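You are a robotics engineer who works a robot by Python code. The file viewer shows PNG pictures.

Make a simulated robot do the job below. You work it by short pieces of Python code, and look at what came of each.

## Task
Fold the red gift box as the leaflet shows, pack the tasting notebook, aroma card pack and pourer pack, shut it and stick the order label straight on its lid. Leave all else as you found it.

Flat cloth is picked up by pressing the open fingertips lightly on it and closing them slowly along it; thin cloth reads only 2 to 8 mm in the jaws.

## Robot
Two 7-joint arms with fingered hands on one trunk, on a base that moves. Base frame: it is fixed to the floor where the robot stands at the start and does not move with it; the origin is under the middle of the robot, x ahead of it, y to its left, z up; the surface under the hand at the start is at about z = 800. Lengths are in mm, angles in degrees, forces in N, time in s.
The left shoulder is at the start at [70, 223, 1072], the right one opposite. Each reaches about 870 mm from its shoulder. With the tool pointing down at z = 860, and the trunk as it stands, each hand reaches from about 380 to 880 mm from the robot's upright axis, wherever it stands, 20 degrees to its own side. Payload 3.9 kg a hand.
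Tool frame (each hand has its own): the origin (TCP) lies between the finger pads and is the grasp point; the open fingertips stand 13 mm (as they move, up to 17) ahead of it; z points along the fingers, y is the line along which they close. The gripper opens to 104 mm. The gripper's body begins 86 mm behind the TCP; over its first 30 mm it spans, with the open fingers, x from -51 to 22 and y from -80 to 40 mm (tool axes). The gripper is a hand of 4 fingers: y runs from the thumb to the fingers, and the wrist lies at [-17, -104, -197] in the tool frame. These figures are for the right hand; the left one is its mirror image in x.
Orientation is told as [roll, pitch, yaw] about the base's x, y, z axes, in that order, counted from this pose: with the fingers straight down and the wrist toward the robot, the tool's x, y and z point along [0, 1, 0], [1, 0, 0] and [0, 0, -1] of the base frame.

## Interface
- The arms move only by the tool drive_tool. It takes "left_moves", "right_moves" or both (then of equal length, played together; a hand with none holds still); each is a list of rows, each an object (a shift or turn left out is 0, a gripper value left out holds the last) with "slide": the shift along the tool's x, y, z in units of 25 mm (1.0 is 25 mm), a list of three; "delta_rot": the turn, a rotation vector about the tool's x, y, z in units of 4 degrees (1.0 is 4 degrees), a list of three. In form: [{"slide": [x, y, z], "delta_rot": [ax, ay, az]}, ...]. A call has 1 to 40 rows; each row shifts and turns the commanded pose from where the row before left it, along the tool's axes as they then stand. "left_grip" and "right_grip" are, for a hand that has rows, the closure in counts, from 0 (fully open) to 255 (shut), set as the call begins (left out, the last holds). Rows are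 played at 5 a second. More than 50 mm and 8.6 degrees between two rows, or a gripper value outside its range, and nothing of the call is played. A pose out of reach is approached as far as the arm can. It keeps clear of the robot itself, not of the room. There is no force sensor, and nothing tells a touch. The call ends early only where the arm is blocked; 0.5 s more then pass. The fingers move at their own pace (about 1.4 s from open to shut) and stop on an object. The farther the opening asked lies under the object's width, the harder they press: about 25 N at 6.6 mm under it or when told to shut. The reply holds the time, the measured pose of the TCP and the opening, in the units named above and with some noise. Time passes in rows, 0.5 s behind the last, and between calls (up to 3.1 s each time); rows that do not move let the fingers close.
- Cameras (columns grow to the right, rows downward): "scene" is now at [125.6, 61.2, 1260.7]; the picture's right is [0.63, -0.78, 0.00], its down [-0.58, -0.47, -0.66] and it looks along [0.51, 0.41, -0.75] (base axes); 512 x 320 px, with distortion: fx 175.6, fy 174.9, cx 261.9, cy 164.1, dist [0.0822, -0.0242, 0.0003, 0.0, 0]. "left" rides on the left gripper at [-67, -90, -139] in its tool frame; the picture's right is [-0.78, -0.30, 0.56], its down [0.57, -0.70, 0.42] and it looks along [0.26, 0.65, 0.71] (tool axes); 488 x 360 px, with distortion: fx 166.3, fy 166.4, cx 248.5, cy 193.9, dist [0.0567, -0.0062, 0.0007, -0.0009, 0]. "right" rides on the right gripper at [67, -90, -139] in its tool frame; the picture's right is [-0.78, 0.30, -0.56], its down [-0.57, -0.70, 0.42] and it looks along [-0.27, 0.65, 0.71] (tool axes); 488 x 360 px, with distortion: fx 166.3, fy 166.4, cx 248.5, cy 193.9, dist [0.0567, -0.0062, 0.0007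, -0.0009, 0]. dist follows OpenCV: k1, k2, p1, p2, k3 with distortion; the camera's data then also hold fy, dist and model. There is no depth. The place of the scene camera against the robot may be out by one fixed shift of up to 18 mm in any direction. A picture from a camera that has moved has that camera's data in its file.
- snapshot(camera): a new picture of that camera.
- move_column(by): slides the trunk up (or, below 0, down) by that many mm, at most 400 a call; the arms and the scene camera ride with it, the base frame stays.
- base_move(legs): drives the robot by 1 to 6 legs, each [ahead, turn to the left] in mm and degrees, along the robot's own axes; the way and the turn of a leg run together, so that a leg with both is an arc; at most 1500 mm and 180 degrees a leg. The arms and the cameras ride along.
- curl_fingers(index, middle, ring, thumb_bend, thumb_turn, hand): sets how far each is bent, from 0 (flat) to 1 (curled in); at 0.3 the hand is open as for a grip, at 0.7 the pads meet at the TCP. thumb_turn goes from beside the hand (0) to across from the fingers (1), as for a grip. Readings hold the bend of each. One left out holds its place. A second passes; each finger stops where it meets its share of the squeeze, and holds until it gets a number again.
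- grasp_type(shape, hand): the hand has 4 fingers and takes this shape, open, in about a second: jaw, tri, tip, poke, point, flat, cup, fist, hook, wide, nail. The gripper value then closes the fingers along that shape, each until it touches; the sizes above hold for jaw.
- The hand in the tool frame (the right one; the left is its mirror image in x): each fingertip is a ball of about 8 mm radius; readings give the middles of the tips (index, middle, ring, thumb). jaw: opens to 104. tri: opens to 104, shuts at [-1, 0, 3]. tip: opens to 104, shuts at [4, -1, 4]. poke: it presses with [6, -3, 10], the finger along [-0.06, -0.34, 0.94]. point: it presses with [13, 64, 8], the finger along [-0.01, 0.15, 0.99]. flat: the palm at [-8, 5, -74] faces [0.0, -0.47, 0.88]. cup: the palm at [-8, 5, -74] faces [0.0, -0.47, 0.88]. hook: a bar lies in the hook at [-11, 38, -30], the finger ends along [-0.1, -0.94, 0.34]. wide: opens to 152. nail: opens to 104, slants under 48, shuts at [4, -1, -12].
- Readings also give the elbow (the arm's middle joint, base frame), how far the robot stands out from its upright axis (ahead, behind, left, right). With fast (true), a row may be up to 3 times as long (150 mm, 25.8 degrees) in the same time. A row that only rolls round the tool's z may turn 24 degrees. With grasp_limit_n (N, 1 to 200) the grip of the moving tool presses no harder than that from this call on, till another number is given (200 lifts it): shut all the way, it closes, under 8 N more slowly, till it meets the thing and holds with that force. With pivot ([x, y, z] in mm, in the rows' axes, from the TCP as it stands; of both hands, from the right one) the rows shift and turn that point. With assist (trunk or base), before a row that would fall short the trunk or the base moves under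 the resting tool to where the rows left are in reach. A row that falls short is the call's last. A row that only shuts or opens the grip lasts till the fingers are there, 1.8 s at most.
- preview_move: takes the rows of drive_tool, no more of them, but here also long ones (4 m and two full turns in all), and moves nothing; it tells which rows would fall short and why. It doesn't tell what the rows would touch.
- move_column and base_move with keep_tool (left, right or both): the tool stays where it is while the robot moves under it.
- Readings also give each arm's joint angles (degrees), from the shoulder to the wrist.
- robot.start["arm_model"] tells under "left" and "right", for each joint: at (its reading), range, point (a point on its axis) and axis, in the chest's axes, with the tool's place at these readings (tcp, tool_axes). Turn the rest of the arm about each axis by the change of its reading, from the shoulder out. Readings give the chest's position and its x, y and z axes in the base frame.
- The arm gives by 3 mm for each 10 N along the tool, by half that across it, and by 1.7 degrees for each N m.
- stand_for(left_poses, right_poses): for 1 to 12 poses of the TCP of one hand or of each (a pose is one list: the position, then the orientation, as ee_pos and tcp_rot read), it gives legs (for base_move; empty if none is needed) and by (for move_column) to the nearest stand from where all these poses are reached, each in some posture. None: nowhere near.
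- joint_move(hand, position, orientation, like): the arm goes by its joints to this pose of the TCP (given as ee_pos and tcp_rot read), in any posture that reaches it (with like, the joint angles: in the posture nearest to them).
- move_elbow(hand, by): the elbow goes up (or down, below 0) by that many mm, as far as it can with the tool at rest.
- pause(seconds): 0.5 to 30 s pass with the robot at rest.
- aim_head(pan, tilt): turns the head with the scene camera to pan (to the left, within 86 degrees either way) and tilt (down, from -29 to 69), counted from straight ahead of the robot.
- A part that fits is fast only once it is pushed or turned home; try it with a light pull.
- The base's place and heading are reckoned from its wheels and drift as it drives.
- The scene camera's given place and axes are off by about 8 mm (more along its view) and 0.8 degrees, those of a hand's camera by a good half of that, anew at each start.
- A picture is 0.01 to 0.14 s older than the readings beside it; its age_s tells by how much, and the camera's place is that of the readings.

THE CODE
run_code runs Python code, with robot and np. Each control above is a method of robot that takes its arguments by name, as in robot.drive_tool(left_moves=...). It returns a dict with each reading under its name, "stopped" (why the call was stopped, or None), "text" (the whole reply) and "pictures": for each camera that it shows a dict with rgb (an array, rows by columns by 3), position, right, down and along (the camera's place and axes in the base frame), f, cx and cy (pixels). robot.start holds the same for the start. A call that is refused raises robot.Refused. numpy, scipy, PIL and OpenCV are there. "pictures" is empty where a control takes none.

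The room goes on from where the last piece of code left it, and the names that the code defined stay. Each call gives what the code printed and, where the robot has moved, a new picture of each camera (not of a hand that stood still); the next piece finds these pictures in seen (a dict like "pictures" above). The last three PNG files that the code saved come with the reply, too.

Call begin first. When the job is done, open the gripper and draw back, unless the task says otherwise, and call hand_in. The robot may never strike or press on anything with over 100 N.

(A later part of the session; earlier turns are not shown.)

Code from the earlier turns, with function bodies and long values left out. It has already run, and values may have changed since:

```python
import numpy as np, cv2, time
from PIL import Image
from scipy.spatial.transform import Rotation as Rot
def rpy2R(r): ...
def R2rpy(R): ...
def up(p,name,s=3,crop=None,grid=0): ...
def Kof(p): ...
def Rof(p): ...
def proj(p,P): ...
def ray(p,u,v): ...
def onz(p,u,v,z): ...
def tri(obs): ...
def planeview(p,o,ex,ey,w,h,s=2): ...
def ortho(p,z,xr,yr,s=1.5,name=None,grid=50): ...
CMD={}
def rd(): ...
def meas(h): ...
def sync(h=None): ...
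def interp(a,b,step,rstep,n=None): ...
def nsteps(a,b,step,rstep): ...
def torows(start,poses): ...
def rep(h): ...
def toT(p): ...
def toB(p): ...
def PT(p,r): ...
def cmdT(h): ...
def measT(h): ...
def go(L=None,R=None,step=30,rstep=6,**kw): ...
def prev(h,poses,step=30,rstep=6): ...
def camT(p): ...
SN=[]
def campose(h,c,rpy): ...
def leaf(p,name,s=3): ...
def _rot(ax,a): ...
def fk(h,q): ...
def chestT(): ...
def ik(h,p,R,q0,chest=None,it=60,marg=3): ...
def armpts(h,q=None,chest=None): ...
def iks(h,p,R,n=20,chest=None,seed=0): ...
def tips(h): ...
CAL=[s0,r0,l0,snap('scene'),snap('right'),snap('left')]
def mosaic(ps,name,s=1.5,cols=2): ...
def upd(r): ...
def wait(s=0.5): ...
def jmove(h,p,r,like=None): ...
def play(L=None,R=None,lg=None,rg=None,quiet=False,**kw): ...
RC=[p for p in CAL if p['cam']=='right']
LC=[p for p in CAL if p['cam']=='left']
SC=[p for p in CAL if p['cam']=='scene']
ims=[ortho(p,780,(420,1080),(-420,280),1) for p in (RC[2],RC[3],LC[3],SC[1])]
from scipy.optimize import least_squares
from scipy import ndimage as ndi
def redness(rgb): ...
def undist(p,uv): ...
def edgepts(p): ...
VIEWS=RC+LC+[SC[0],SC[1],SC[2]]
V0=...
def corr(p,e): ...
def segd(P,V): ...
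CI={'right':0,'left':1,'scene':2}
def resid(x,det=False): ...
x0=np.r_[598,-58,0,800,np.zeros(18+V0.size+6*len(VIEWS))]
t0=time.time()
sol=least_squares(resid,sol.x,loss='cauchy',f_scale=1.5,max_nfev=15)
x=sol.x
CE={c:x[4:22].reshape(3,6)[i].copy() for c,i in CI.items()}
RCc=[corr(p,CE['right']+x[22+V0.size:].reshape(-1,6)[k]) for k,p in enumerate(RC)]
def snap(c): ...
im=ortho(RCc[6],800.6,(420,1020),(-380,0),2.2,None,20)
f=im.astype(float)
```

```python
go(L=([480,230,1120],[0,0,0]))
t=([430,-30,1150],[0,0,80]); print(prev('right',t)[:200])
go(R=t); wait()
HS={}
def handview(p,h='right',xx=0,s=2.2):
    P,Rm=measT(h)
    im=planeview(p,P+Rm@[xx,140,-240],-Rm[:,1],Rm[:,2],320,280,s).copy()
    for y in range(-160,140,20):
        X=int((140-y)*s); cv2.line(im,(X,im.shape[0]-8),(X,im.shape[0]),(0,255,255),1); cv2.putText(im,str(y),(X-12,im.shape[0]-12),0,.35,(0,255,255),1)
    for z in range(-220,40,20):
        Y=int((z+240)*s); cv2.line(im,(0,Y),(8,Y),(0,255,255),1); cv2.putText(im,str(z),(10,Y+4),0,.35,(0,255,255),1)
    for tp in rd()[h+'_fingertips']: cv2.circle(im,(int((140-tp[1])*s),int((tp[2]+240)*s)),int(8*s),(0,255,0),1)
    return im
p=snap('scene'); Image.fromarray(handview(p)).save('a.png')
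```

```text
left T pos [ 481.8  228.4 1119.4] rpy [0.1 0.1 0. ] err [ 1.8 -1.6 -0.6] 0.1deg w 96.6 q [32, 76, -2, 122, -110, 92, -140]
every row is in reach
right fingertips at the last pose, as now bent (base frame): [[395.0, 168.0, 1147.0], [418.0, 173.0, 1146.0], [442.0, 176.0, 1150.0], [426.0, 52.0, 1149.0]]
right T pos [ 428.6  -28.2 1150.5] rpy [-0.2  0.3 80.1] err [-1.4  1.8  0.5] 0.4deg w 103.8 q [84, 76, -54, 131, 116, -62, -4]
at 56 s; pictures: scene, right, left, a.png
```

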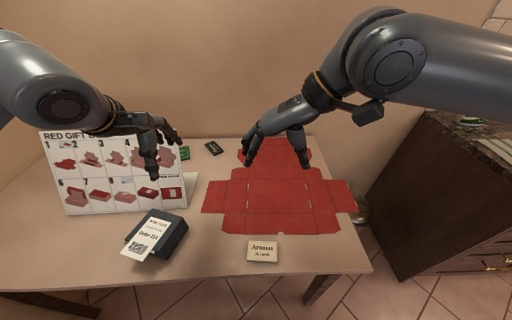

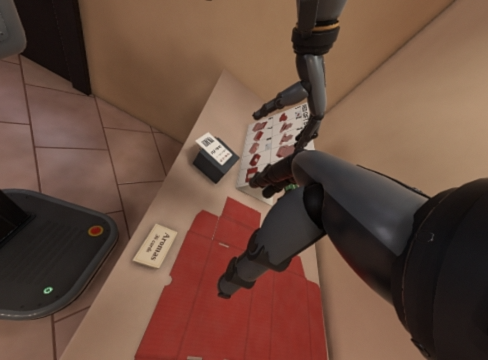

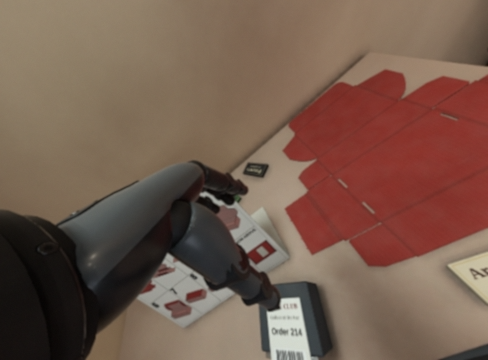

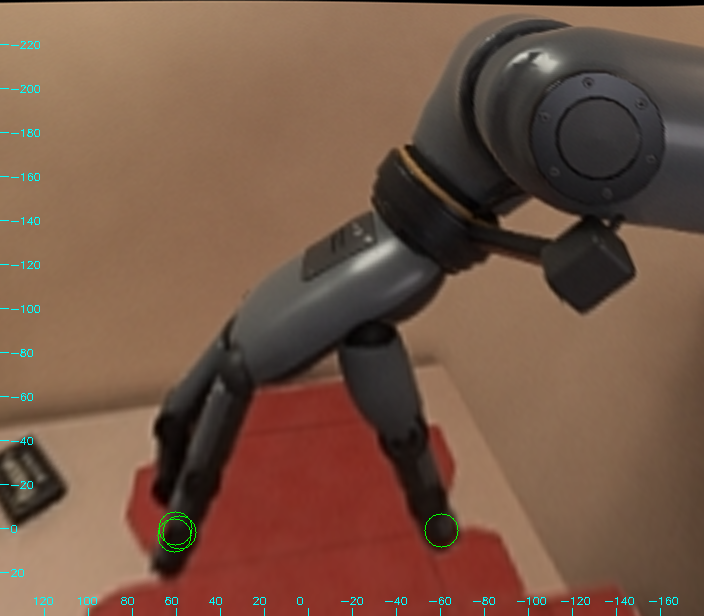

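```python
def frame(x=None,y=None,z=None):
    n=lambda v:np.array(v,float)/np.linalg.norm(v)
    if x is None:
        z=n(z); y=n(np.array(y)-z*np.dot(y,z)); x=np.cross(y,z)
    elif y is None:
        z=n(z); x=n(np.array(x)-z*np.dot(x,z)); y=np.cross(z,x)
    else:
        x=n(x); y=n(np.array(y)-x*np.dot(y,x)); z=np.cross(x,y)
    return np.array([x,y,z]).T
cpos=SN[-1]['position']; c=np.array([400,-30,1170.]); Rm=frame(x=cpos-c,y=[0.2,1,0])
t=(c+Rm[:,2]*40,Rm); print(prev('right',t)[:200])
go(R=t); wait()
ims=[]
def grip(h,g,n=1,**kw):
    return play(**{('L' if h=='left' else 'R'):[CMD[h]]*n,('lg' if h=='left' else 'rg'):g},quiet=True,**kw)
def shape(h,s): 
    upd(robot.grasp_type(shape=s,hand=h))
for s,g in [('jaw',None),('jaw',255),('nail',150),('nail',255),('point',None),('poke',None),('flat',None),('hook',None)]:
    if s!=rd()['right_shape']: shape('right',s)
    if g: grip('right',g)
    wait(); print(s,g,rd()['right_gripper_width'],rd()['right_bend'],rd()['right_fingertips'])
    ims.append(handview(snap('scene'),s=2.2)[200:,:560])
mosaic(ims,'a.png',.9,3)
```

```text
every row is in reach
right fingertips at the last pose, as now bent (base frame): [[339.0, 154.0, 1150.0], [354.0, 158.0, 1133.0], [374.0, 162.0, 1119.0], [369.0, 39.0, 1139.0]]
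right T pos [ 371.9  -24.7 1142.3] rpy [45.  -2.4 80.6] err [-0.3 -0.3  0.6] 0.4deg w 103.8 q [74, 68, -53, 115, 149, -72, -6]
jaw None 103.8 [0.3, 0.3, 0.3, 0.3, 0.98] [[12.4, 58.3, 2.2], [-10.9, 60.5, 3.6], [-35.5, 60.1, 0.0], [0.3, -60.5, 1.3]]
jaw 255 0.0 [0.71, 0.71, 0.71, 0.73, 1.0] [[6.2, 4.3, 4.0], [-10.9, 3.1, 2.3], [-30.1, 3.8, 0.3], [-0.5, -3.2, 0.6]]
nail 150 42.3 [0.64, 0.93, 0.95, 0.42, 1.0] [[9.8, 27.9, -11.6], [-11.8, -4.4, -45.7], [-30.2, -6.6, -53.9], [1.5, -29.7, -11.9]]
nail 255 0.2 [0.77, 0.96, 0.99, 0.56, 1.0] [[6.7, 0.5, -13.3], [-11.7, -4.8, -51.0], [-30.3, -6.6, -58.9], [-1.2, -4.7, -15.0]]
point None 0.2 [0.3, 1.0, 1.0, 0.99, 0.87] [[13.0, 61.5, 0.5], [-11.3, -6.3, -55.8], [-30.5, -9.6, -61.4], [19.5, 30.1, -26.1]]
poke None 0.2 [0.73, 0.93, 0.95, 1.0, 0.91] [[5.0, -4.3, 1.2], [-10.9, -3.9, -46.2], [-29.7, -7.3, -52.6], [12.6, -2.3, -36.4]]
flat None 0.2 [0.01, 0.0, 0.01, 0.33, 0.0] [[16.4, 93.4, -21.7], [-11.2, 106.0, -18.9], [-39.2, 97.6, -23.9], [42.1, 57.0, -47.0]]
hook None 39.9 [0.59, 0.52, 0.58, 0.77, 0.13] [[9.8, 33.7, -15.8], [-11.1, 38.8, -9.4], [-32.5, 31.5, -15.1], [50.1, 47.5, -42.4]]
at 85 s; pictures: scene, right, a.png
```

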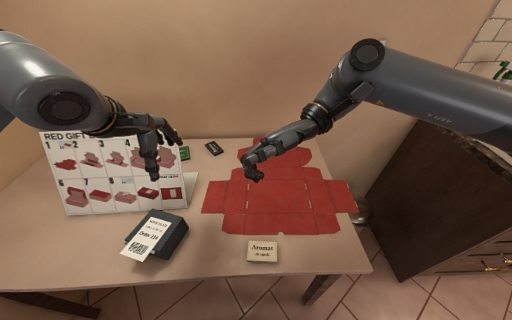

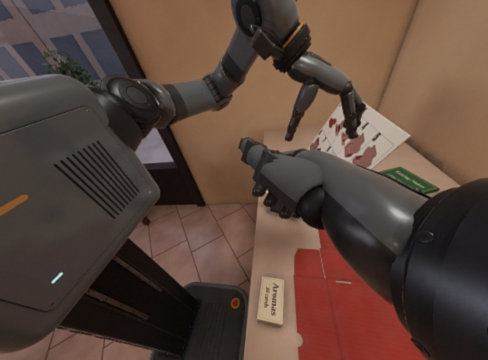

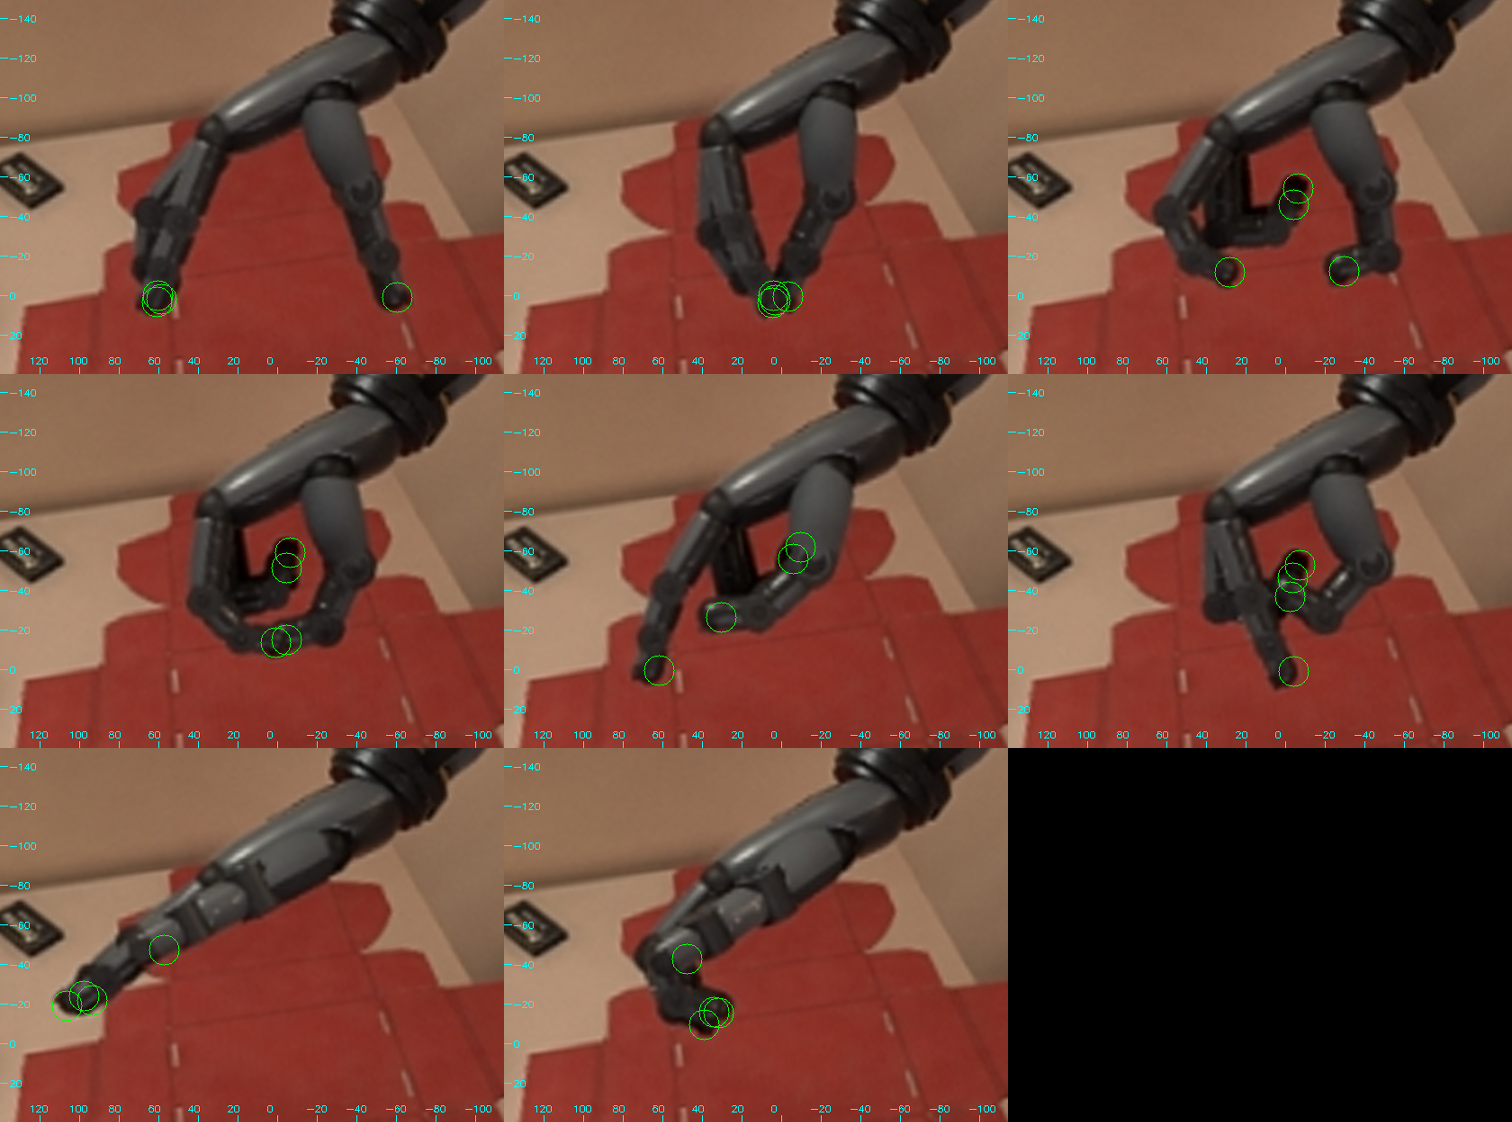

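```python
def showiks(h,p,r,n=30):
    o=[]
    for q in iks(h,p,r,n):
        pts=armpts(h,q)[0]; o.append((pts[3][2],np.round(q).astype(int).tolist(),np.round(pts[3]).astype(int).tolist()))
    for a in sorted(o): 
        if a[1][0]<130 and a[2][2]>850: print('  ',a[1],'elbow',a[2])
print('L');showiks('left',[600,0,810],[0,0,-50],24)
print('R');showiks('right',[600,-120,810],[0,0,50],24)
shape('right','jaw')
for b in [0,0.15,0.3,0.45,0.6,0.8,1.0]:
    upd(robot.curl_fingers(index=b,middle=b,ring=b,hand='right')); wait(); print(b,rd()['right_bend'],rd()['right_fingertips'])
shape('right','jaw')
for tt in [1,0.5,0]:
  for b in [0,0.3,0.6,1.0]:
    upd(robot.curl_fingers(index=0.1,middle=0.1,ring=0.1,thumb_bend=b,thumb_turn=tt,hand='right')); wait(); print(tt,b,rd()['right_bend'][3:],rd()['right_fingertips'][3])
shape('right','jaw')
```

```text
L
   [24, -8, -14, 84, 16, -74, -27] elbow [209, 166, 950]
   [27, 5, -8, 75, -149, 69, 143] elbow [233, 228, 957]
   [36, 25, -46, 89, 42, -58, 1] elbow [268, 305, 998]
   [41, 31, -54, 90, 46, -53, 7] elbow [284, 324, 1023]
   [75, 43, -102, 92, 55, -23, 39] elbow [353, 333, 1173]
   [75, 43, -102, 92, 55, -23, 39] elbow [353, 333, 1174]
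   [93, 36, -130, 84, 11, -1, 102] elbow [372, 286, 1237]
   [109, 16, -144, 73, -136, -10, -84] elbow [369, 171, 1291]
   [108, 20, -138, 86, 155, 4, -19] elbow [371, 189, 1293]
R
   [20, 5, -8, 91, 30, -79, -34] elbow [203, -236, 941]
   [22, -1, 15, 81, -154, 81, 122] elbow [206, -216, 942]
   [32, 42, -43, 96, 57, -54, -7] elbow [242, -387, 1026]
   [37, 45, -44, 76, -103, 49, 149] elbow [260, -394, 1051]
   [60, 56, -82, 76, -75, 29, 148] elbow [300, -407, 1143]
   [65, 59, -91, 98, 69, -24, 13] elbow [304, -410, 1168]
   [87, 53, -127, 88, 3, 6, 95] elbow [337, -371, 1234]
   [102, 42, -133, 90, 160, -3, -45] elbow [360, -303, 1288]
0 [0.01, 0.02, 0.0, 0.32, 0.98] [[16.3, 95.4, -24.3], [-11.1, 103.5, -18.3], [-39.6, 96.9, -23.0], [0.3, -60.0, 0.9]]
0.15 [0.16, 0.15, 0.14, 0.02, 0.98] [[14.2, 78.6, -7.8], [-10.4, 84.4, -2.6], [-37.3, 81.1, -8.9], [0.3, -60.0, 0.9]]
0.3 [0.3, 0.3, 0.3, 0.36, 0.98] [[12.4, 58.5, 3.0], [-10.9, 59.9, 4.1], [-34.4, 60.3, 0.1], [0.3, -60.0, 0.9]]
0.45 [0.45, 0.45, 0.45, 0.36, 0.98] [[10.4, 38.6, 4.4], [-10.5, 40.5, 3.6], [-32.2, 40.8, 0.0], [0.3, -60.0, 0.9]]
0.6 [0.6, 0.6, 0.6, 0.36, 0.98] [[9.7, 20.6, 3.8], [-10.9, 20.4, 3.8], [-31.0, 20.4, -0.3], [0.3, -60.0, 0.9]]
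0.8 [0.8, 0.8, 0.8, 0.36, 0.98] [[5.6, -10.9, -14.2], [-10.8, -7.5, -16.4], [-29.1, -11.4, -19.0], [0.3, -60.0, 0.9]]
1.0 [0.9, 0.96, 0.95, 0.37, 0.98] [[5.8, -17.0, -37.0], [-11.2, -13.8, -48.9], [-29.1, -18.0, -51.7], [0.3, -60.0, 0.9]]
1 0 [0.02, 0.95] [2.8, -77.2, -6.7]
1 0.3 [0.32, 0.97] [-0.3, -59.9, 0.1]
1 0.6 [0.32, 1.0] [-3.3, -44.5, 4.5]
1 1.0 [1.0, 1.0] [8.0, 26.6, -16.4]
0.5 0 [0.06, 0.49] [70.8, -73.6, -29.3]
0.5 0.3 [0.32, 0.49] [71.1, -57.1, -21.1]
0.5 0.6 [0.55, 0.51] [63.0, -19.9, -13.6]
0.5 1.0 [1.0, 0.52] [30.8, 35.9, -38.2]
0 0 [0.01, 0.01] [106.7, -47.1, -88.0]
0 0.3 [0.28, 0.0] [107.3, -29.7, -79.3]
0 0.6 [0.48, 0.0] [95.6, 3.3, -64.9]
0 1.0 [1.0, 0.0] [40.5, 42.5, -54.2]
at 129 s; pictures: scene, right
```

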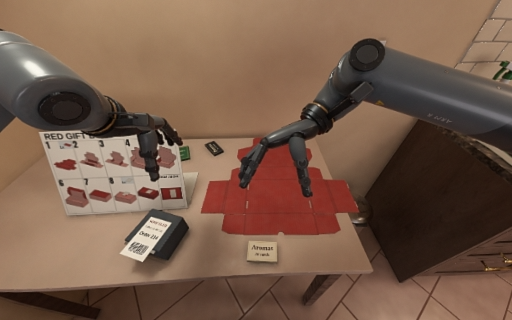

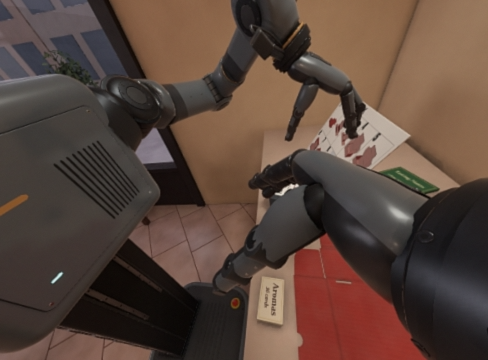

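```python
go(R=([480,-200,1050],[0,0,20]))
shape('right','nail'); grip('right',145)
go(R=([455,-140,860],[0,0,0]))
q,e,a=ik('left',[520,150,1080],[0,0,-40],[41,50,-40,100,60,-70,7]); print(q,e,a)
jmove('left',[520,150,1080],[0,0,-40],like=q)
wait(); print(rd()['right_fingertips'],rd()['right_gripper_width'])
p=snap('right'); up(p,'a.png',6,(190,130,350,290),10)
s=snap('scene'); ortho(s,815,(280,480),(-200,450),2,'b.png')
```

```text
right T pos [ 481.8 -200.5 1048.5] rpy [ 0.2 -0.1 19.9] err [ 1.8 -0.5 -1.5] 0.2deg w 102.9 q [39, 99, -37, 144, 70, -55, 50]
right T pos [ 454.2 -140.7  861.3] rpy [0. 0. 0.] err [-0.8 -0.7  1.3] 0.0deg w 45.3 q [14, 54, -50, 134, 9, -79, 70]
[ 37.20476073  63.94746748 -20.63766375 129.90314727  72.9265007
 -79.34833319  20.57361235] 0.13793367325941305 0.020907202814016652
left T pos [ 519.9  149.6 1079.3] rpy [  0.    0.1 -39.9] err [-0.1 -0.4 -0.7] 0.1deg w 96.6 q [37, 64, -21, 130, 73, -80, 21]
[[10.1, 29.5, -12.0], [-11.7, -4.2, -45.9], [-30.1, -6.9, -53.9], [-0.2, -30.7, -13.0]] 45.3
at 147 s; pictures: scene, right, left, a.png, b.png
```

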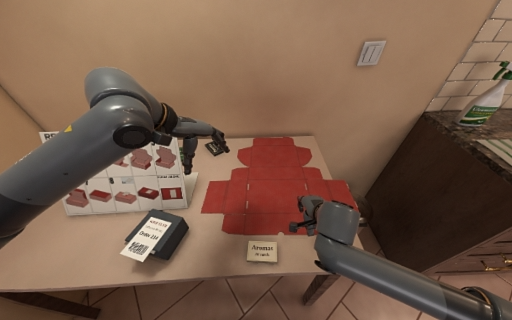

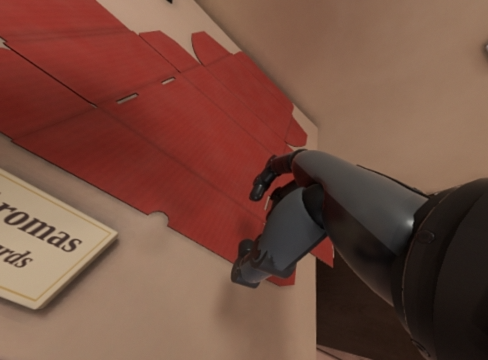

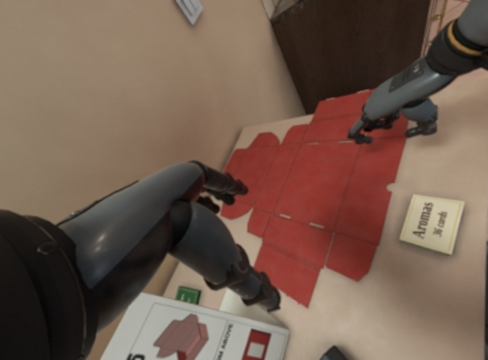

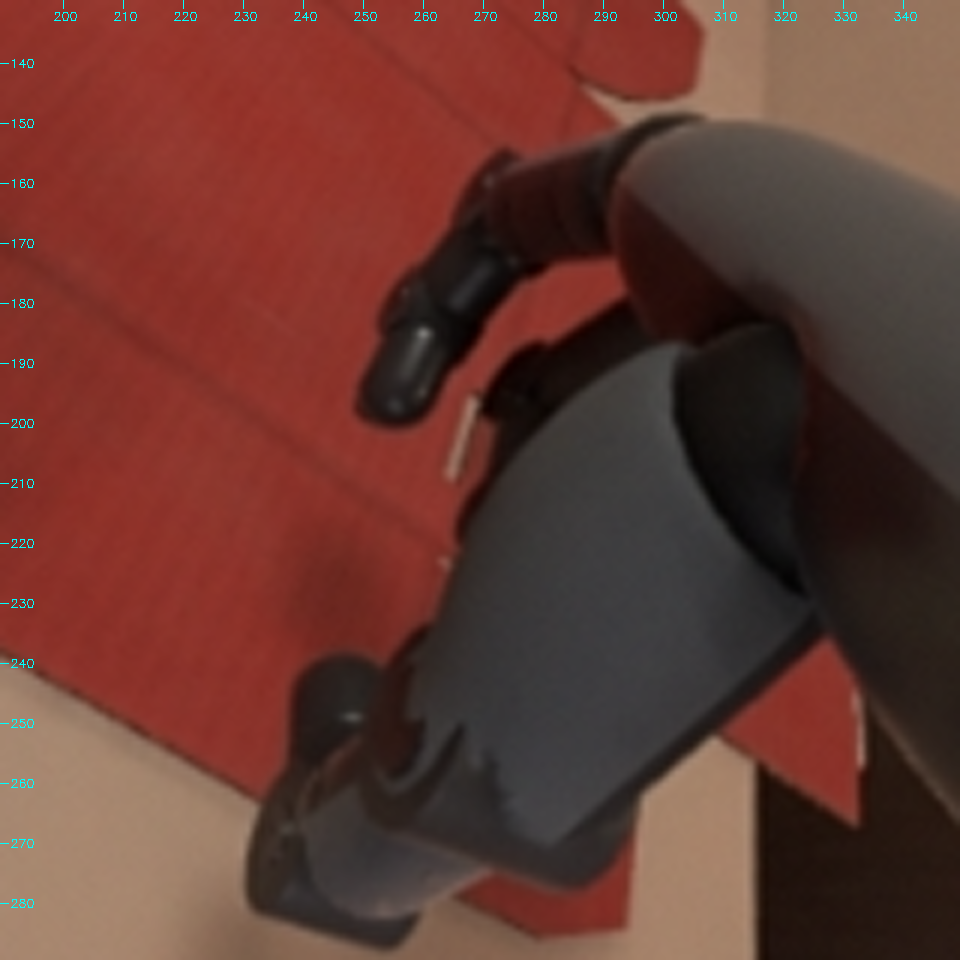

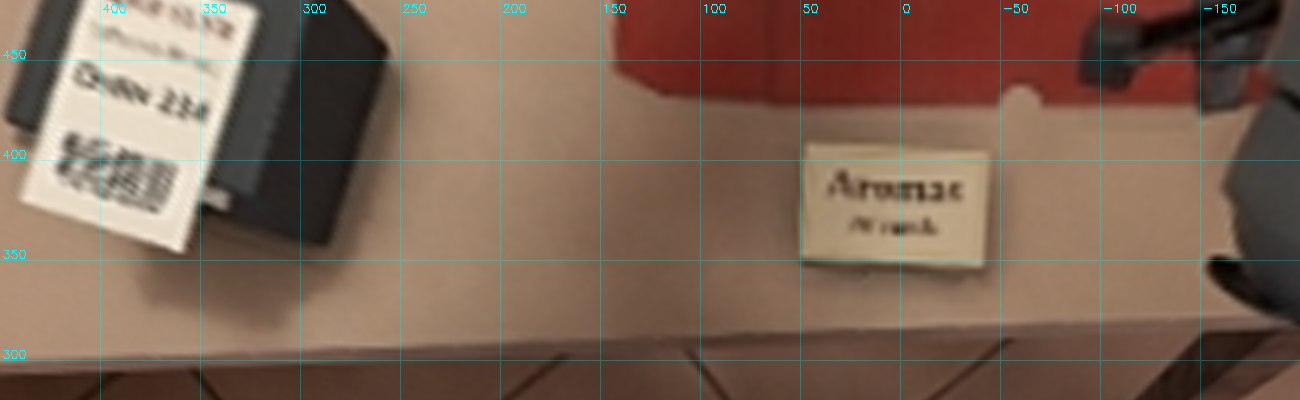

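```python
grip('left',150)
go(L=([610,10,900],[0,0,-55]))
go(L=([610,10,822],[0,0,-55]),step=15)
def probe(h,d,n,show=True):
    for i in range(n):
        p,Rm=cmdT(h); go(**{'L' if h=='left' else 'R':(p+np.array(d),Rm)},quiet=True)
        m=measT(h)[0]
        print(np.round(p+d,1),'err',np.round(m-p-d,1),'tipz',np.round(tips(h)[:,2],1),'w',rd()[h+'_gripper_width'],rd()[h+'_fingertips'][0],rd()[h+'_fingertips'][3])
probe('left',[0,0,-2],7)
```

```text
left T pos [610.8  11.1 900.8] rpy [  0.3   0.2 -55.1] err [0.8 1.1 0.8] 0.4deg w 41.3 q [47, 36, -49, 96, 58, -62, 1]
left T pos [611.5  10.4 821.1] rpy [  0.2   0.2 -55.1] err [ 1.5  0.4 -0.9] 0.3deg w 41.3 q [43, 32, -53, 88, 54, -54, -2]
[610.  10. 820.] err [0.6 0.5 0.2] tipz [816.2 816.1 820.4 817.6] w 41.3 [-8.7, 28.8, 3.9] [0.2, -30.5, 2.7]
[610.  10. 818.] err [-0.3  0.9  1.2] tipz [815.2 815.1 819.4 816.6] w 41.3 [-8.7, 28.8, 3.9] [0.2, -30.5, 2.7]
[610.  10. 816.] err [ 1.2  0.5 -0.2] tipz [811.8 811.7 816.  813.2] w 41.3 [-8.7, 28.8, 3.9] [0.2, -30.5, 2.7]
[610.  10. 814.] err [1.4 0.1 1.4] tipz [811.6 811.5 815.8 812.5] w 42.0 [-8.7, 28.8, 3.9] [0.2, -30.5, 2.7]
[610.  10. 812.] err [ 0.8 -1.5  3.8] tipz [812.  811.9 816.2 813. ] w 43.4 [-8.7, 28.8, 3.9] [0.2, -30.5, 2.7]
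[610.  10. 810.] err [ 0.7 -1.5  5.9] tipz [812.2 812.1 816.4 813. ] w 42.4 [-8.7, 28.8, 3.9] [0.2, -30.5, 2.7]
[610.  10. 808.] err [ 1.3 -1.2  8.1] tipz [812.1 812.  816.3 813.5] w 42.4 [-8.7, 28.8, 3.9] [0.2, -30.5, 2.7]
at 159 s; pictures: scene, left
```

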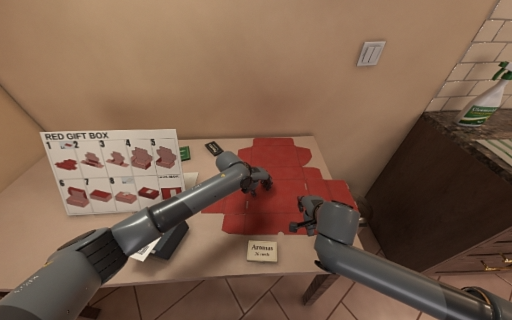

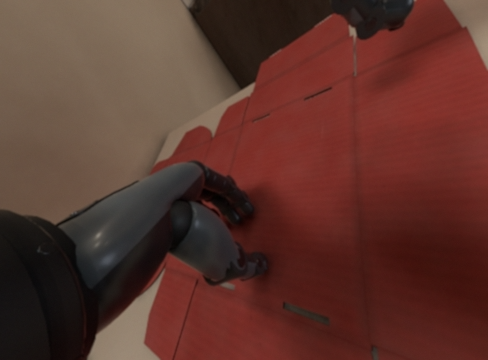

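```python
go(L=([610,10,812],[0,0,-55]))
def curl(h,**kw): 
    upd(robot.curl_fingers(hand=h,**kw)); print(h,rd()[h+'_bend'],rd()[h+'_fingertips'])
curl('right',index=0.95)
go(R=([442,-135,810],[0,0,0]),step=12)
probe('right',[0,0,-2],8)
```

```text
left T pos [611.    8.9 816.2] rpy [  0.3   0.2 -55.1] err [ 1.  -1.1  4.2] 0.4deg w 41.4 q [43, 31, -53, 87, 54, -53, -3]
right [0.82, 0.93, 0.95, 0.41, 1.0] [[7.4, 1.3, -27.0], [-11.7, -4.2, -45.9], [-30.1, -6.9, -53.9], [-0.2, -30.7, -13.0]]
right T pos [ 441.2 -133.2  809.9] rpy [-0.   0.2 -0. ] err [-0.8  1.8 -0.1] 0.2deg w 25.6 q [10, 52, -56, 129, 1, -73, 72]
[ 442. -135.  808.] err [0.3 1.  1.1] tipz [856.6 855.  863.  822.2] w 25.6 [7.2, -11.2, -47.5] [-0.2, -30.7, -13.0]
[ 442. -135.  806.] err [-0.8  0.7  0.6] tipz [854.1 852.5 860.5 819.5] w 25.6 [7.2, -11.2, -47.5] [-0.2, -30.7, -13.0]
[ 442. -135.  804.] err [-1.2  1.1  0.2] tipz [851.7 850.1 858.1 817.2] w 25.6 [7.2, -11.2, -47.5] [-0.2, -30.7, -13.0]
[ 442. -135.  802.] err [-2.   1.3  1.3] tipz [850.8 849.2 857.2 816.3] w 25.6 [7.2, -11.2, -47.5] [-0.2, -30.7, -13.0]
[ 442. -135.  800.] err [0.  0.9 0.9] tipz [848.4 846.8 854.8 813.9] w 25.6 [7.2, -11.2, -47.5] [-0.2, -30.7, -13.0]
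[ 442. -135.  798.] err [-0.6  0.4  0.2] tipz [845.7 844.1 852.1 811.2] w 25.6 [7.2, -11.2, -47.5] [-0.2, -30.7, -13.0]
[ 442. -135.  796.] err [-0.4  1.   2.4] tipz [845.9 844.3 852.3 811.4] w 25.6 [7.2, -11.2, -47.5] [-0.2, -30.7, -13.0]
[ 442. -135.  794.] err [-0.2  1.3  1.9] tipz [843.4 841.8 849.8 809.1] w 25.6 [7.2, -11.2, -47.5] [-0.4, -31.6, -13.2]
at 167 s; pictures: scene, right
```

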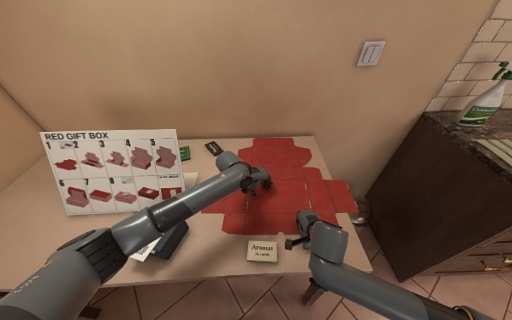

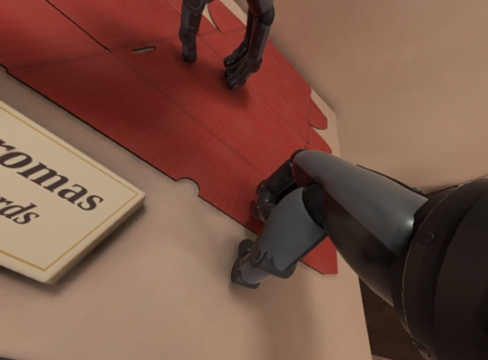

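```python
def avg(h,n=4):
    P=[];T=[]
    for i in range(n):
        wait(); P.append(measT(h)[0]); T.append(tips(h))
    P=np.mean(P,0); print(h,'avg',np.round(P,1),'err',np.round(P-cmdT(h)[0],1),'tips',np.round(np.mean(T,0),1).tolist()); return P
avg('right')
probe('right',[0,0,-2],1); avg('right')
go(R=([442,-135,794],[0,0,0]),quiet=True)
ims=[]
for X in (450,454,458,462):
    go(R=([X,-135,794],[0,0,0]),step=2); print(rd()['right_fingertips'][3])
    ims.append(up(snap('right'),None,5,(170,170,300,300)))
mosaic(ims,'a.png',1)
```

```text
right avg [ 441.9 -133.7  795.9] err [-0.1  1.3  1.9] tips [[430.7, -126.5, 843.4], [437.7, -145.4, 841.8], [435.1, -163.8, 849.8], [410.3, -134.1, 809.1]]
[ 442. -135.  792.] err [-0.4  1.6  3.8] tipz [843.3 841.7 849.6 808.7] w 25.2 [7.2, -11.2, -47.5] [0.0, -31.7, -12.9]
right avg [ 441.5 -133.4  795.8] err [-0.5  1.6  3.8] tips [[430.4, -126.3, 843.3], [437.4, -145.2, 841.7], [434.7, -163.6, 849.7], [409.8, -133.5, 808.7]]
right T pos [ 449.5 -134.   795.1] rpy [0.  0.  0.1] err [-0.5  1.   1.1] 0.1deg w 25.3 q [11, 51, -56, 125, 0, -71, 72]
[0.1, -31.8, -13.0]
right T pos [ 453.  -134.1  796.2] rpy [ 0.1  0.1 -0.1] err [-1.   0.9  2.2] 0.2deg w 25.3 q [12, 51, -56, 125, 1, -71, 72]
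[1.4, -32.7, -13.2]
right T pos [ 456.  -135.3  795.9] rpy [0.  0.2 0.1] err [-2.  -0.3  1.9] 0.2deg w 25.3 q [12, 51, -56, 124, 2, -71, 72]
[-0.1, -31.1, -13.3]
right T pos [ 459.5 -134.3  795.4] rpy [0.  0.2 0.1] err [-2.5  0.7  1.4] 0.2deg w 26.3 q [13, 50, -56, 124, 2, -71, 72]
[-0.1, -31.1, -13.3]
at 176 s; pictures: scene, right, a.png
```

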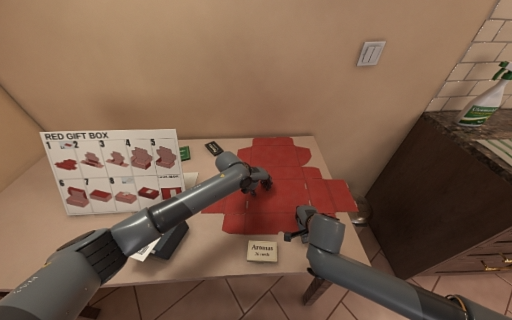

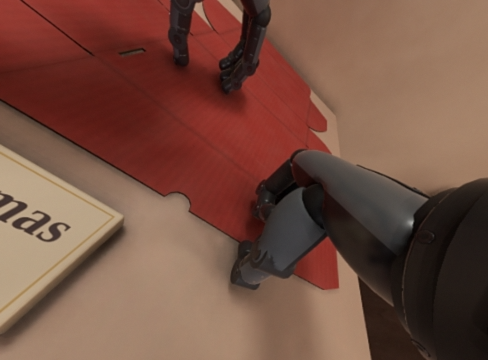

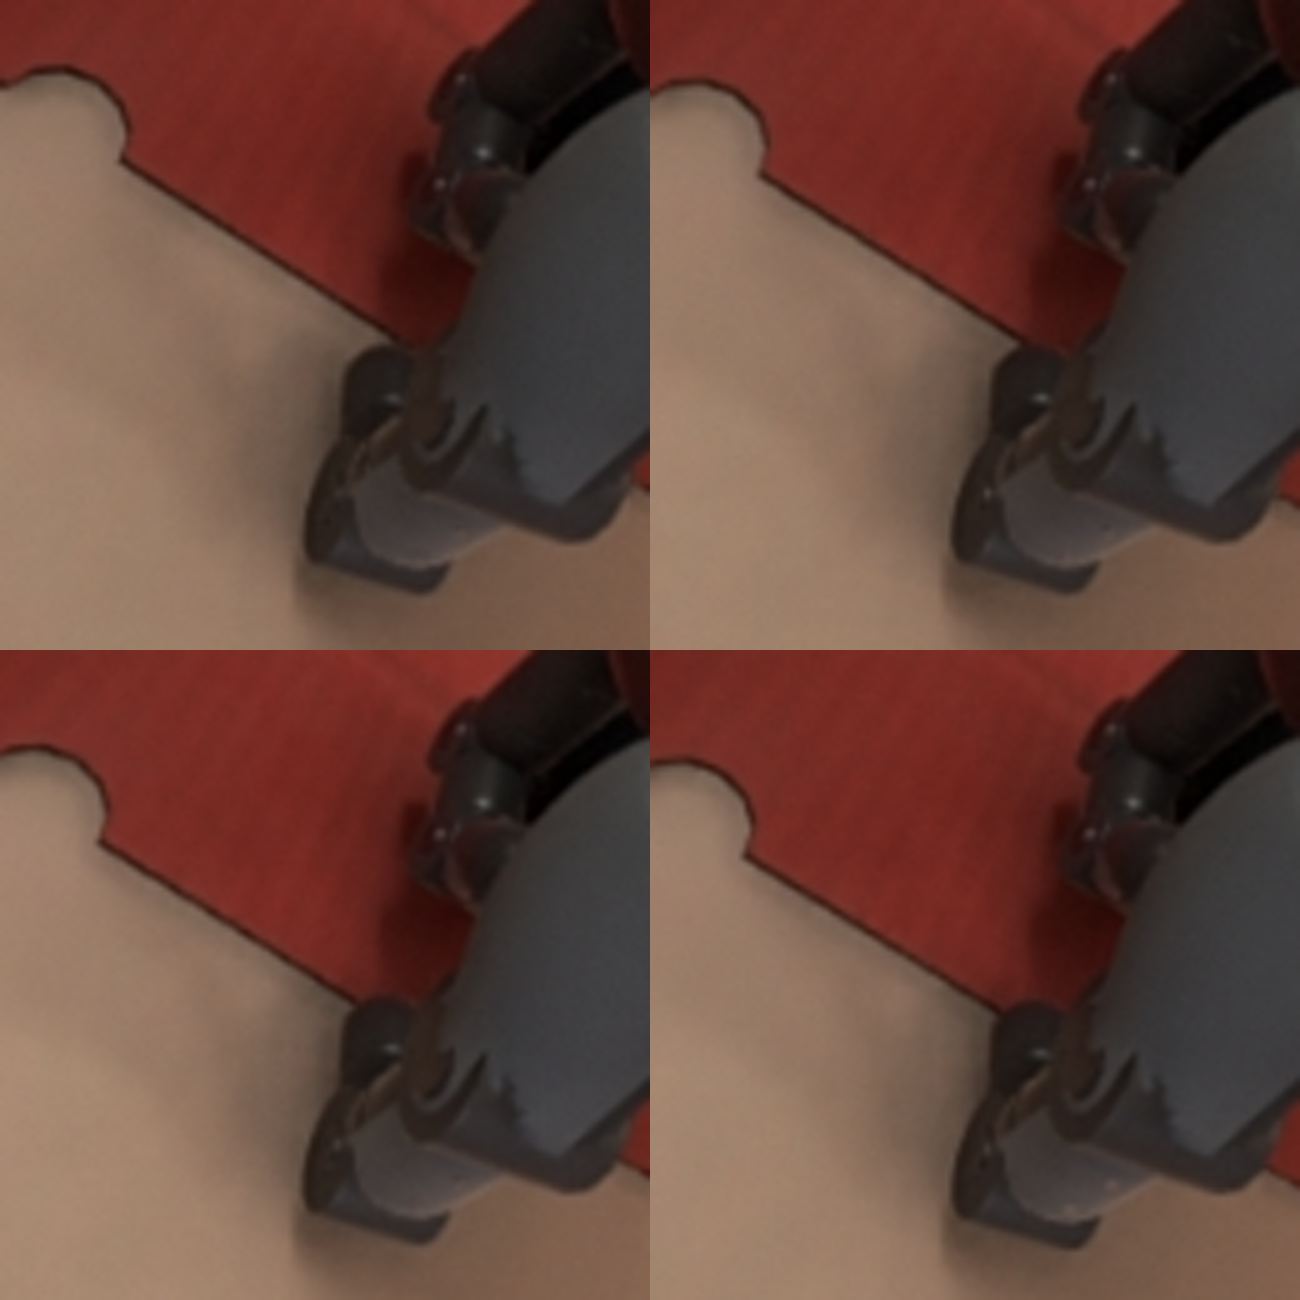

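```python
ims=[]
for X,Z in ((463,794),(463,802),(465,812),(468,822)):
    go(R=([X,-135,Z],[0,0,0]),step=3); print(rd()['right_fingertips'][3])
    ims.append(up(snap('right'),None,5,(170,170,300,300)))
mosaic(ims,'a.png',1)
```

```text
right T pos [ 460.5 -134.5  796.2] rpy [0.  0.2 0.1] err [-2.5  0.5  2.2] 0.2deg w 26.3 q [13, 50, -56, 124, 2, -71, 72]
[-0.1, -31.1, -13.3]
right T pos [ 463.  -132.9  802.5] rpy [0.  0.1 0.1] err [-0.   2.1  0.5] 0.1deg w 25.6 q [13, 51, -55, 124, 3, -72, 71]
[-0.1, -31.1, -13.3]
right T pos [ 465.2 -135.5  812. ] rpy [0. 0. 0.] err [ 0.2 -0.5  0. ] 0.0deg w 25.6 q [13, 51, -55, 126, 4, -73, 71]
[-0.1, -31.1, -13.3]
right T pos [ 467.5 -136.   822.2] rpy [ 0.  -0.1  0.1] err [-0.5 -1.   0.2] 0.1deg w 25.6 q [14, 51, -54, 127, 5, -74, 70]
[-0.1, -31.1, -13.3]
at 180 s; pictures: scene, right, a.png
```

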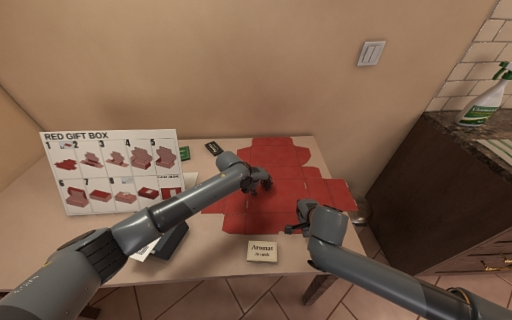

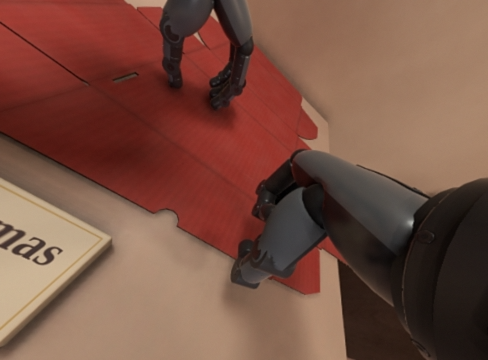

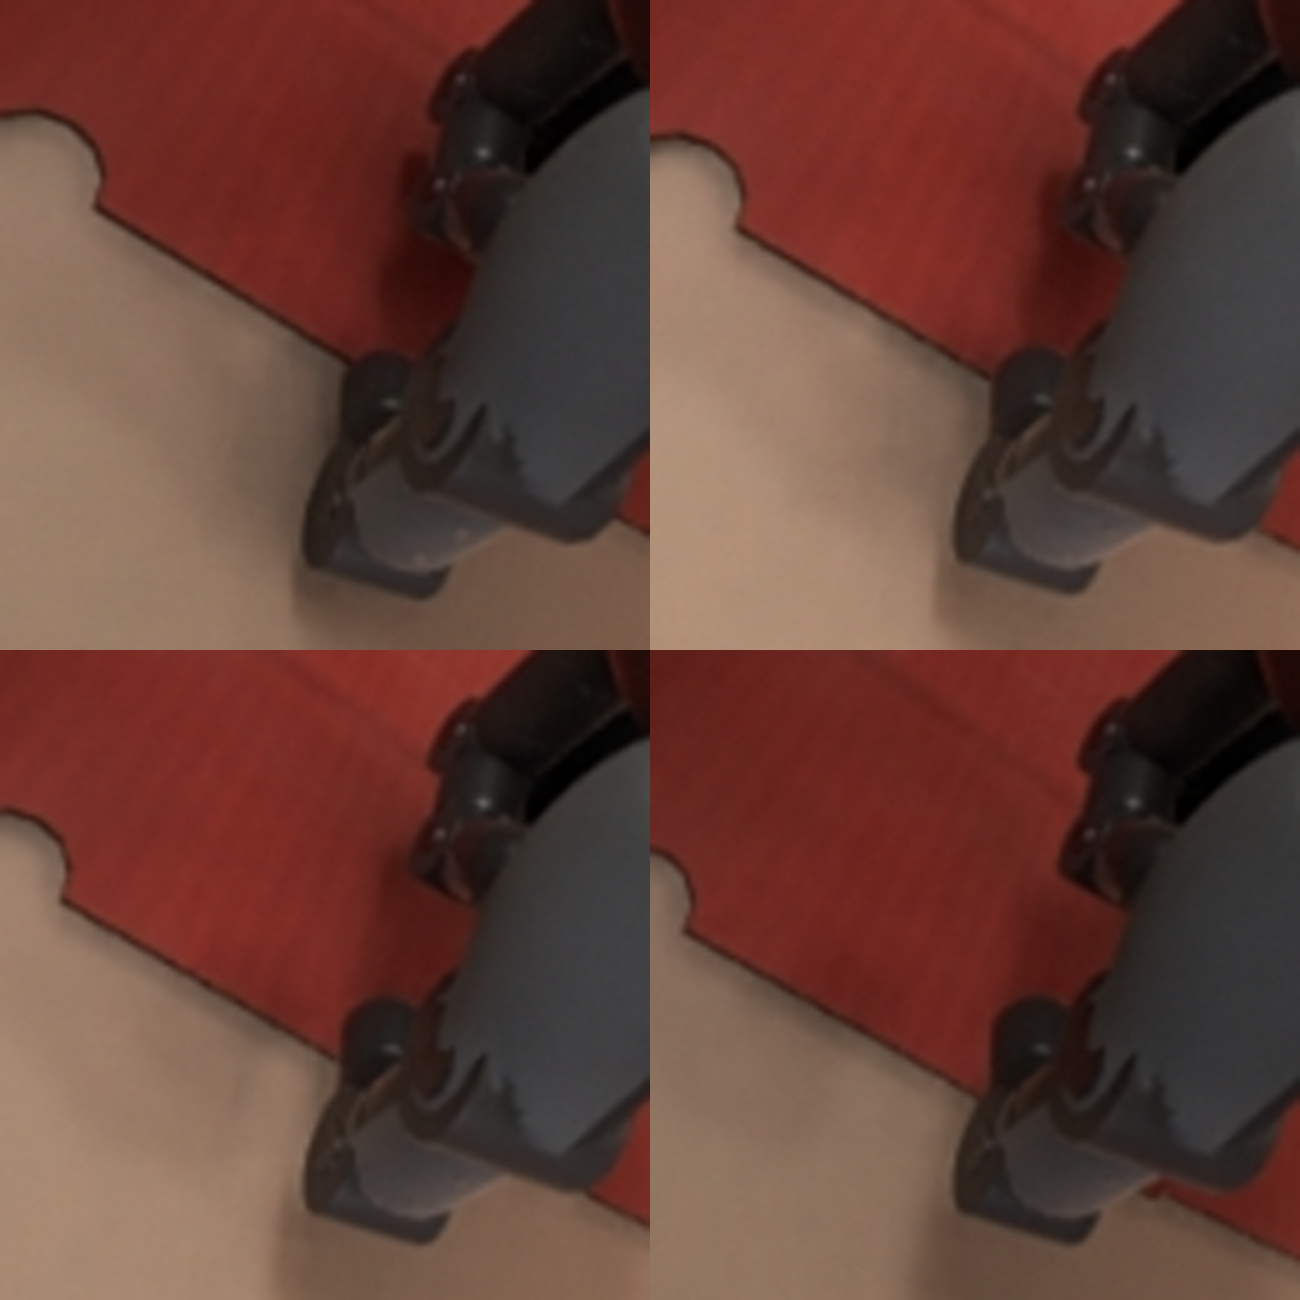

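```python
go(L=([600,40,960],[0,0,-40]),R=([480,-220,980],[0,0,10]))
shape('left','nail'); grip('left',145)
# left hand seen from its ring-finger side would be hidden; show its index side to the right camera
go(L=([560,20,1000],[0,0,0]))
shape('right','fist')
tgt=np.array([560,15,1012.])
for rpy in ([0,-20,20],[-20,-30,20],[-40,-20,0],[20,-30,30]):
    Rm=rpy2R(rpy); print(rpy,np.round(Rm@np.array([-0.27,0.65,0.71]),2),np.round(Rm@np.array([-0.78,0.30,-0.56]),2))
```

```text
left T pos [602.   39.4 959.2] rpy [ -0.3   0.  -39.7] err [ 2.  -0.6 -0.8] 0.4deg w 43.5 q [45, 40, -44, 107, 50, -71, 21]
right T pos [ 479.3 -219.1  980.8] rpy [ 0.1  0.1 10. ] err [-0.7  0.9  0.8] 0.1deg w 25.5 q [11, 78, -22, 142, 46, -68, 54]
left T pos [ 560.7   20.2 1001.5] rpy [-0.2 -0.2  0.3] err [0.7 0.2 1.5] 0.4deg w 45.2 q [47, 31, -48, 115, 25, -99, 66]
[0, -20, 20] [ 0.89  0.04 -0.44] [ 0.35 -0.7   0.63]
[-20, -30, 20] [ 0.97 -0.18 -0.17] [ 0.06 -0.56  0.84]
[-40, -20, 0] [ 0.74 -0.66 -0.13] [-0.04 -0.24  0.98]
[20, -30, 30] [ 0.82  0.46 -0.33] [ 0.57 -0.74  0.37]
at 188 s; pictures: scene, right, left
```

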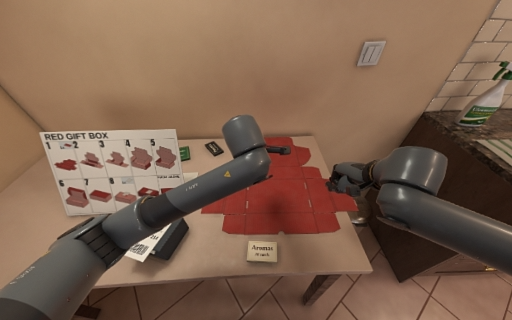

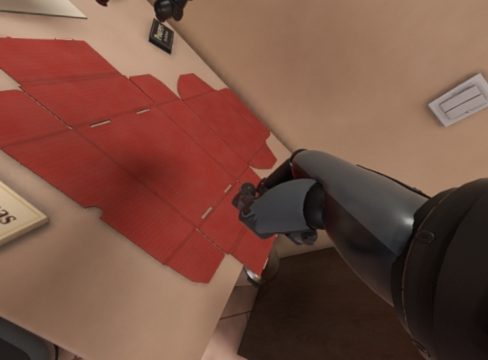

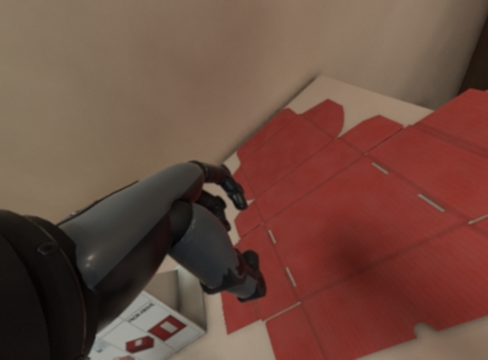

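```python
RL=frame(z=[0,-np.sin(np.radians(40)),-np.cos(np.radians(40))],y=[1,0,0])
tl=(np.array([560,20,1000.]),RL)
cam=tl[0]+RL@np.array([-115,0,-8])
tr=campose('right',cam,[0,-13,50]); print(cam,tr)
print(prev('left',tl)[:100]); 
go(L=tl)
print(prev('right',tr)[:100])
go(R=tr,step=20); wait(1)
p=snap('right')
def closeview(p,h,xx=-3,s=10,yr=(-70,70),zr=(-45,25)):
    P,Rm=measT(h)
    im=planeview(p,P+Rm@[xx,yr[1],zr[0]],-Rm[:,1],Rm[:,2],yr[1]-yr[0],zr[1]-zr[0],s).copy()
    for y in range(yr[0],yr[1],10):
        X=int((yr[1]-y)*s); cv2.line(im,(X,im.shape[0]-8),(X,im.shape[0]),(0,255,255),1); cv2.putText(im,str(y),(X-12,im.shape[0]-12),0,.4,(0,255,255),1)
    for z in range(-40,zr[1],10):
        Y=int((z-zr[0])*s); cv2.line(im,(0,Y),(8,Y),(0,255,255),1); cv2.putText(im,str(z),(10,Y+4),0,.4,(0,255,255),1)
    for tp in rd()[h+'_fingertips']: cv2.circle(im,(int((yr[1]-tp[1])*s),int((tp[2]-zr[0])*s)),int(8*s),(0,255,0),1)
    return im
im=closeview(p,'left'); Image.fromarray((255*(im/255.)**0.6).astype(np.uint8)).save('a.png')
```

```text
[ 560.          -62.95281008 1080.04893066] (array([687.79195745, -14.88978208, 964.85708654]), [0, -13, 50])
every row is in reach
left fingertips at the last pose, as now bent (base frame): [[550.0, 211.0, 10
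left T pos [ 560.5   21.1 1000.3] rpy [-40.    0.1  -0.1] err [0.5 1.1 0.3] 0.1deg w 45.2 q [23, 33, -29, 123, 35, -68, 67]
every row is in reach
right fingertips at the last pose, as now bent (base frame): [[642.0, 198.0, 1
right T pos [688.6 -14.4 966.3] rpy [ -0.2 -13.1  50.2] err [0.8 0.5 1.4] 0.3deg w 0.0 q [54, 38, -48, 88, 64, -49, 1]
at 194 s; pictures: scene, right, left, a.png
```

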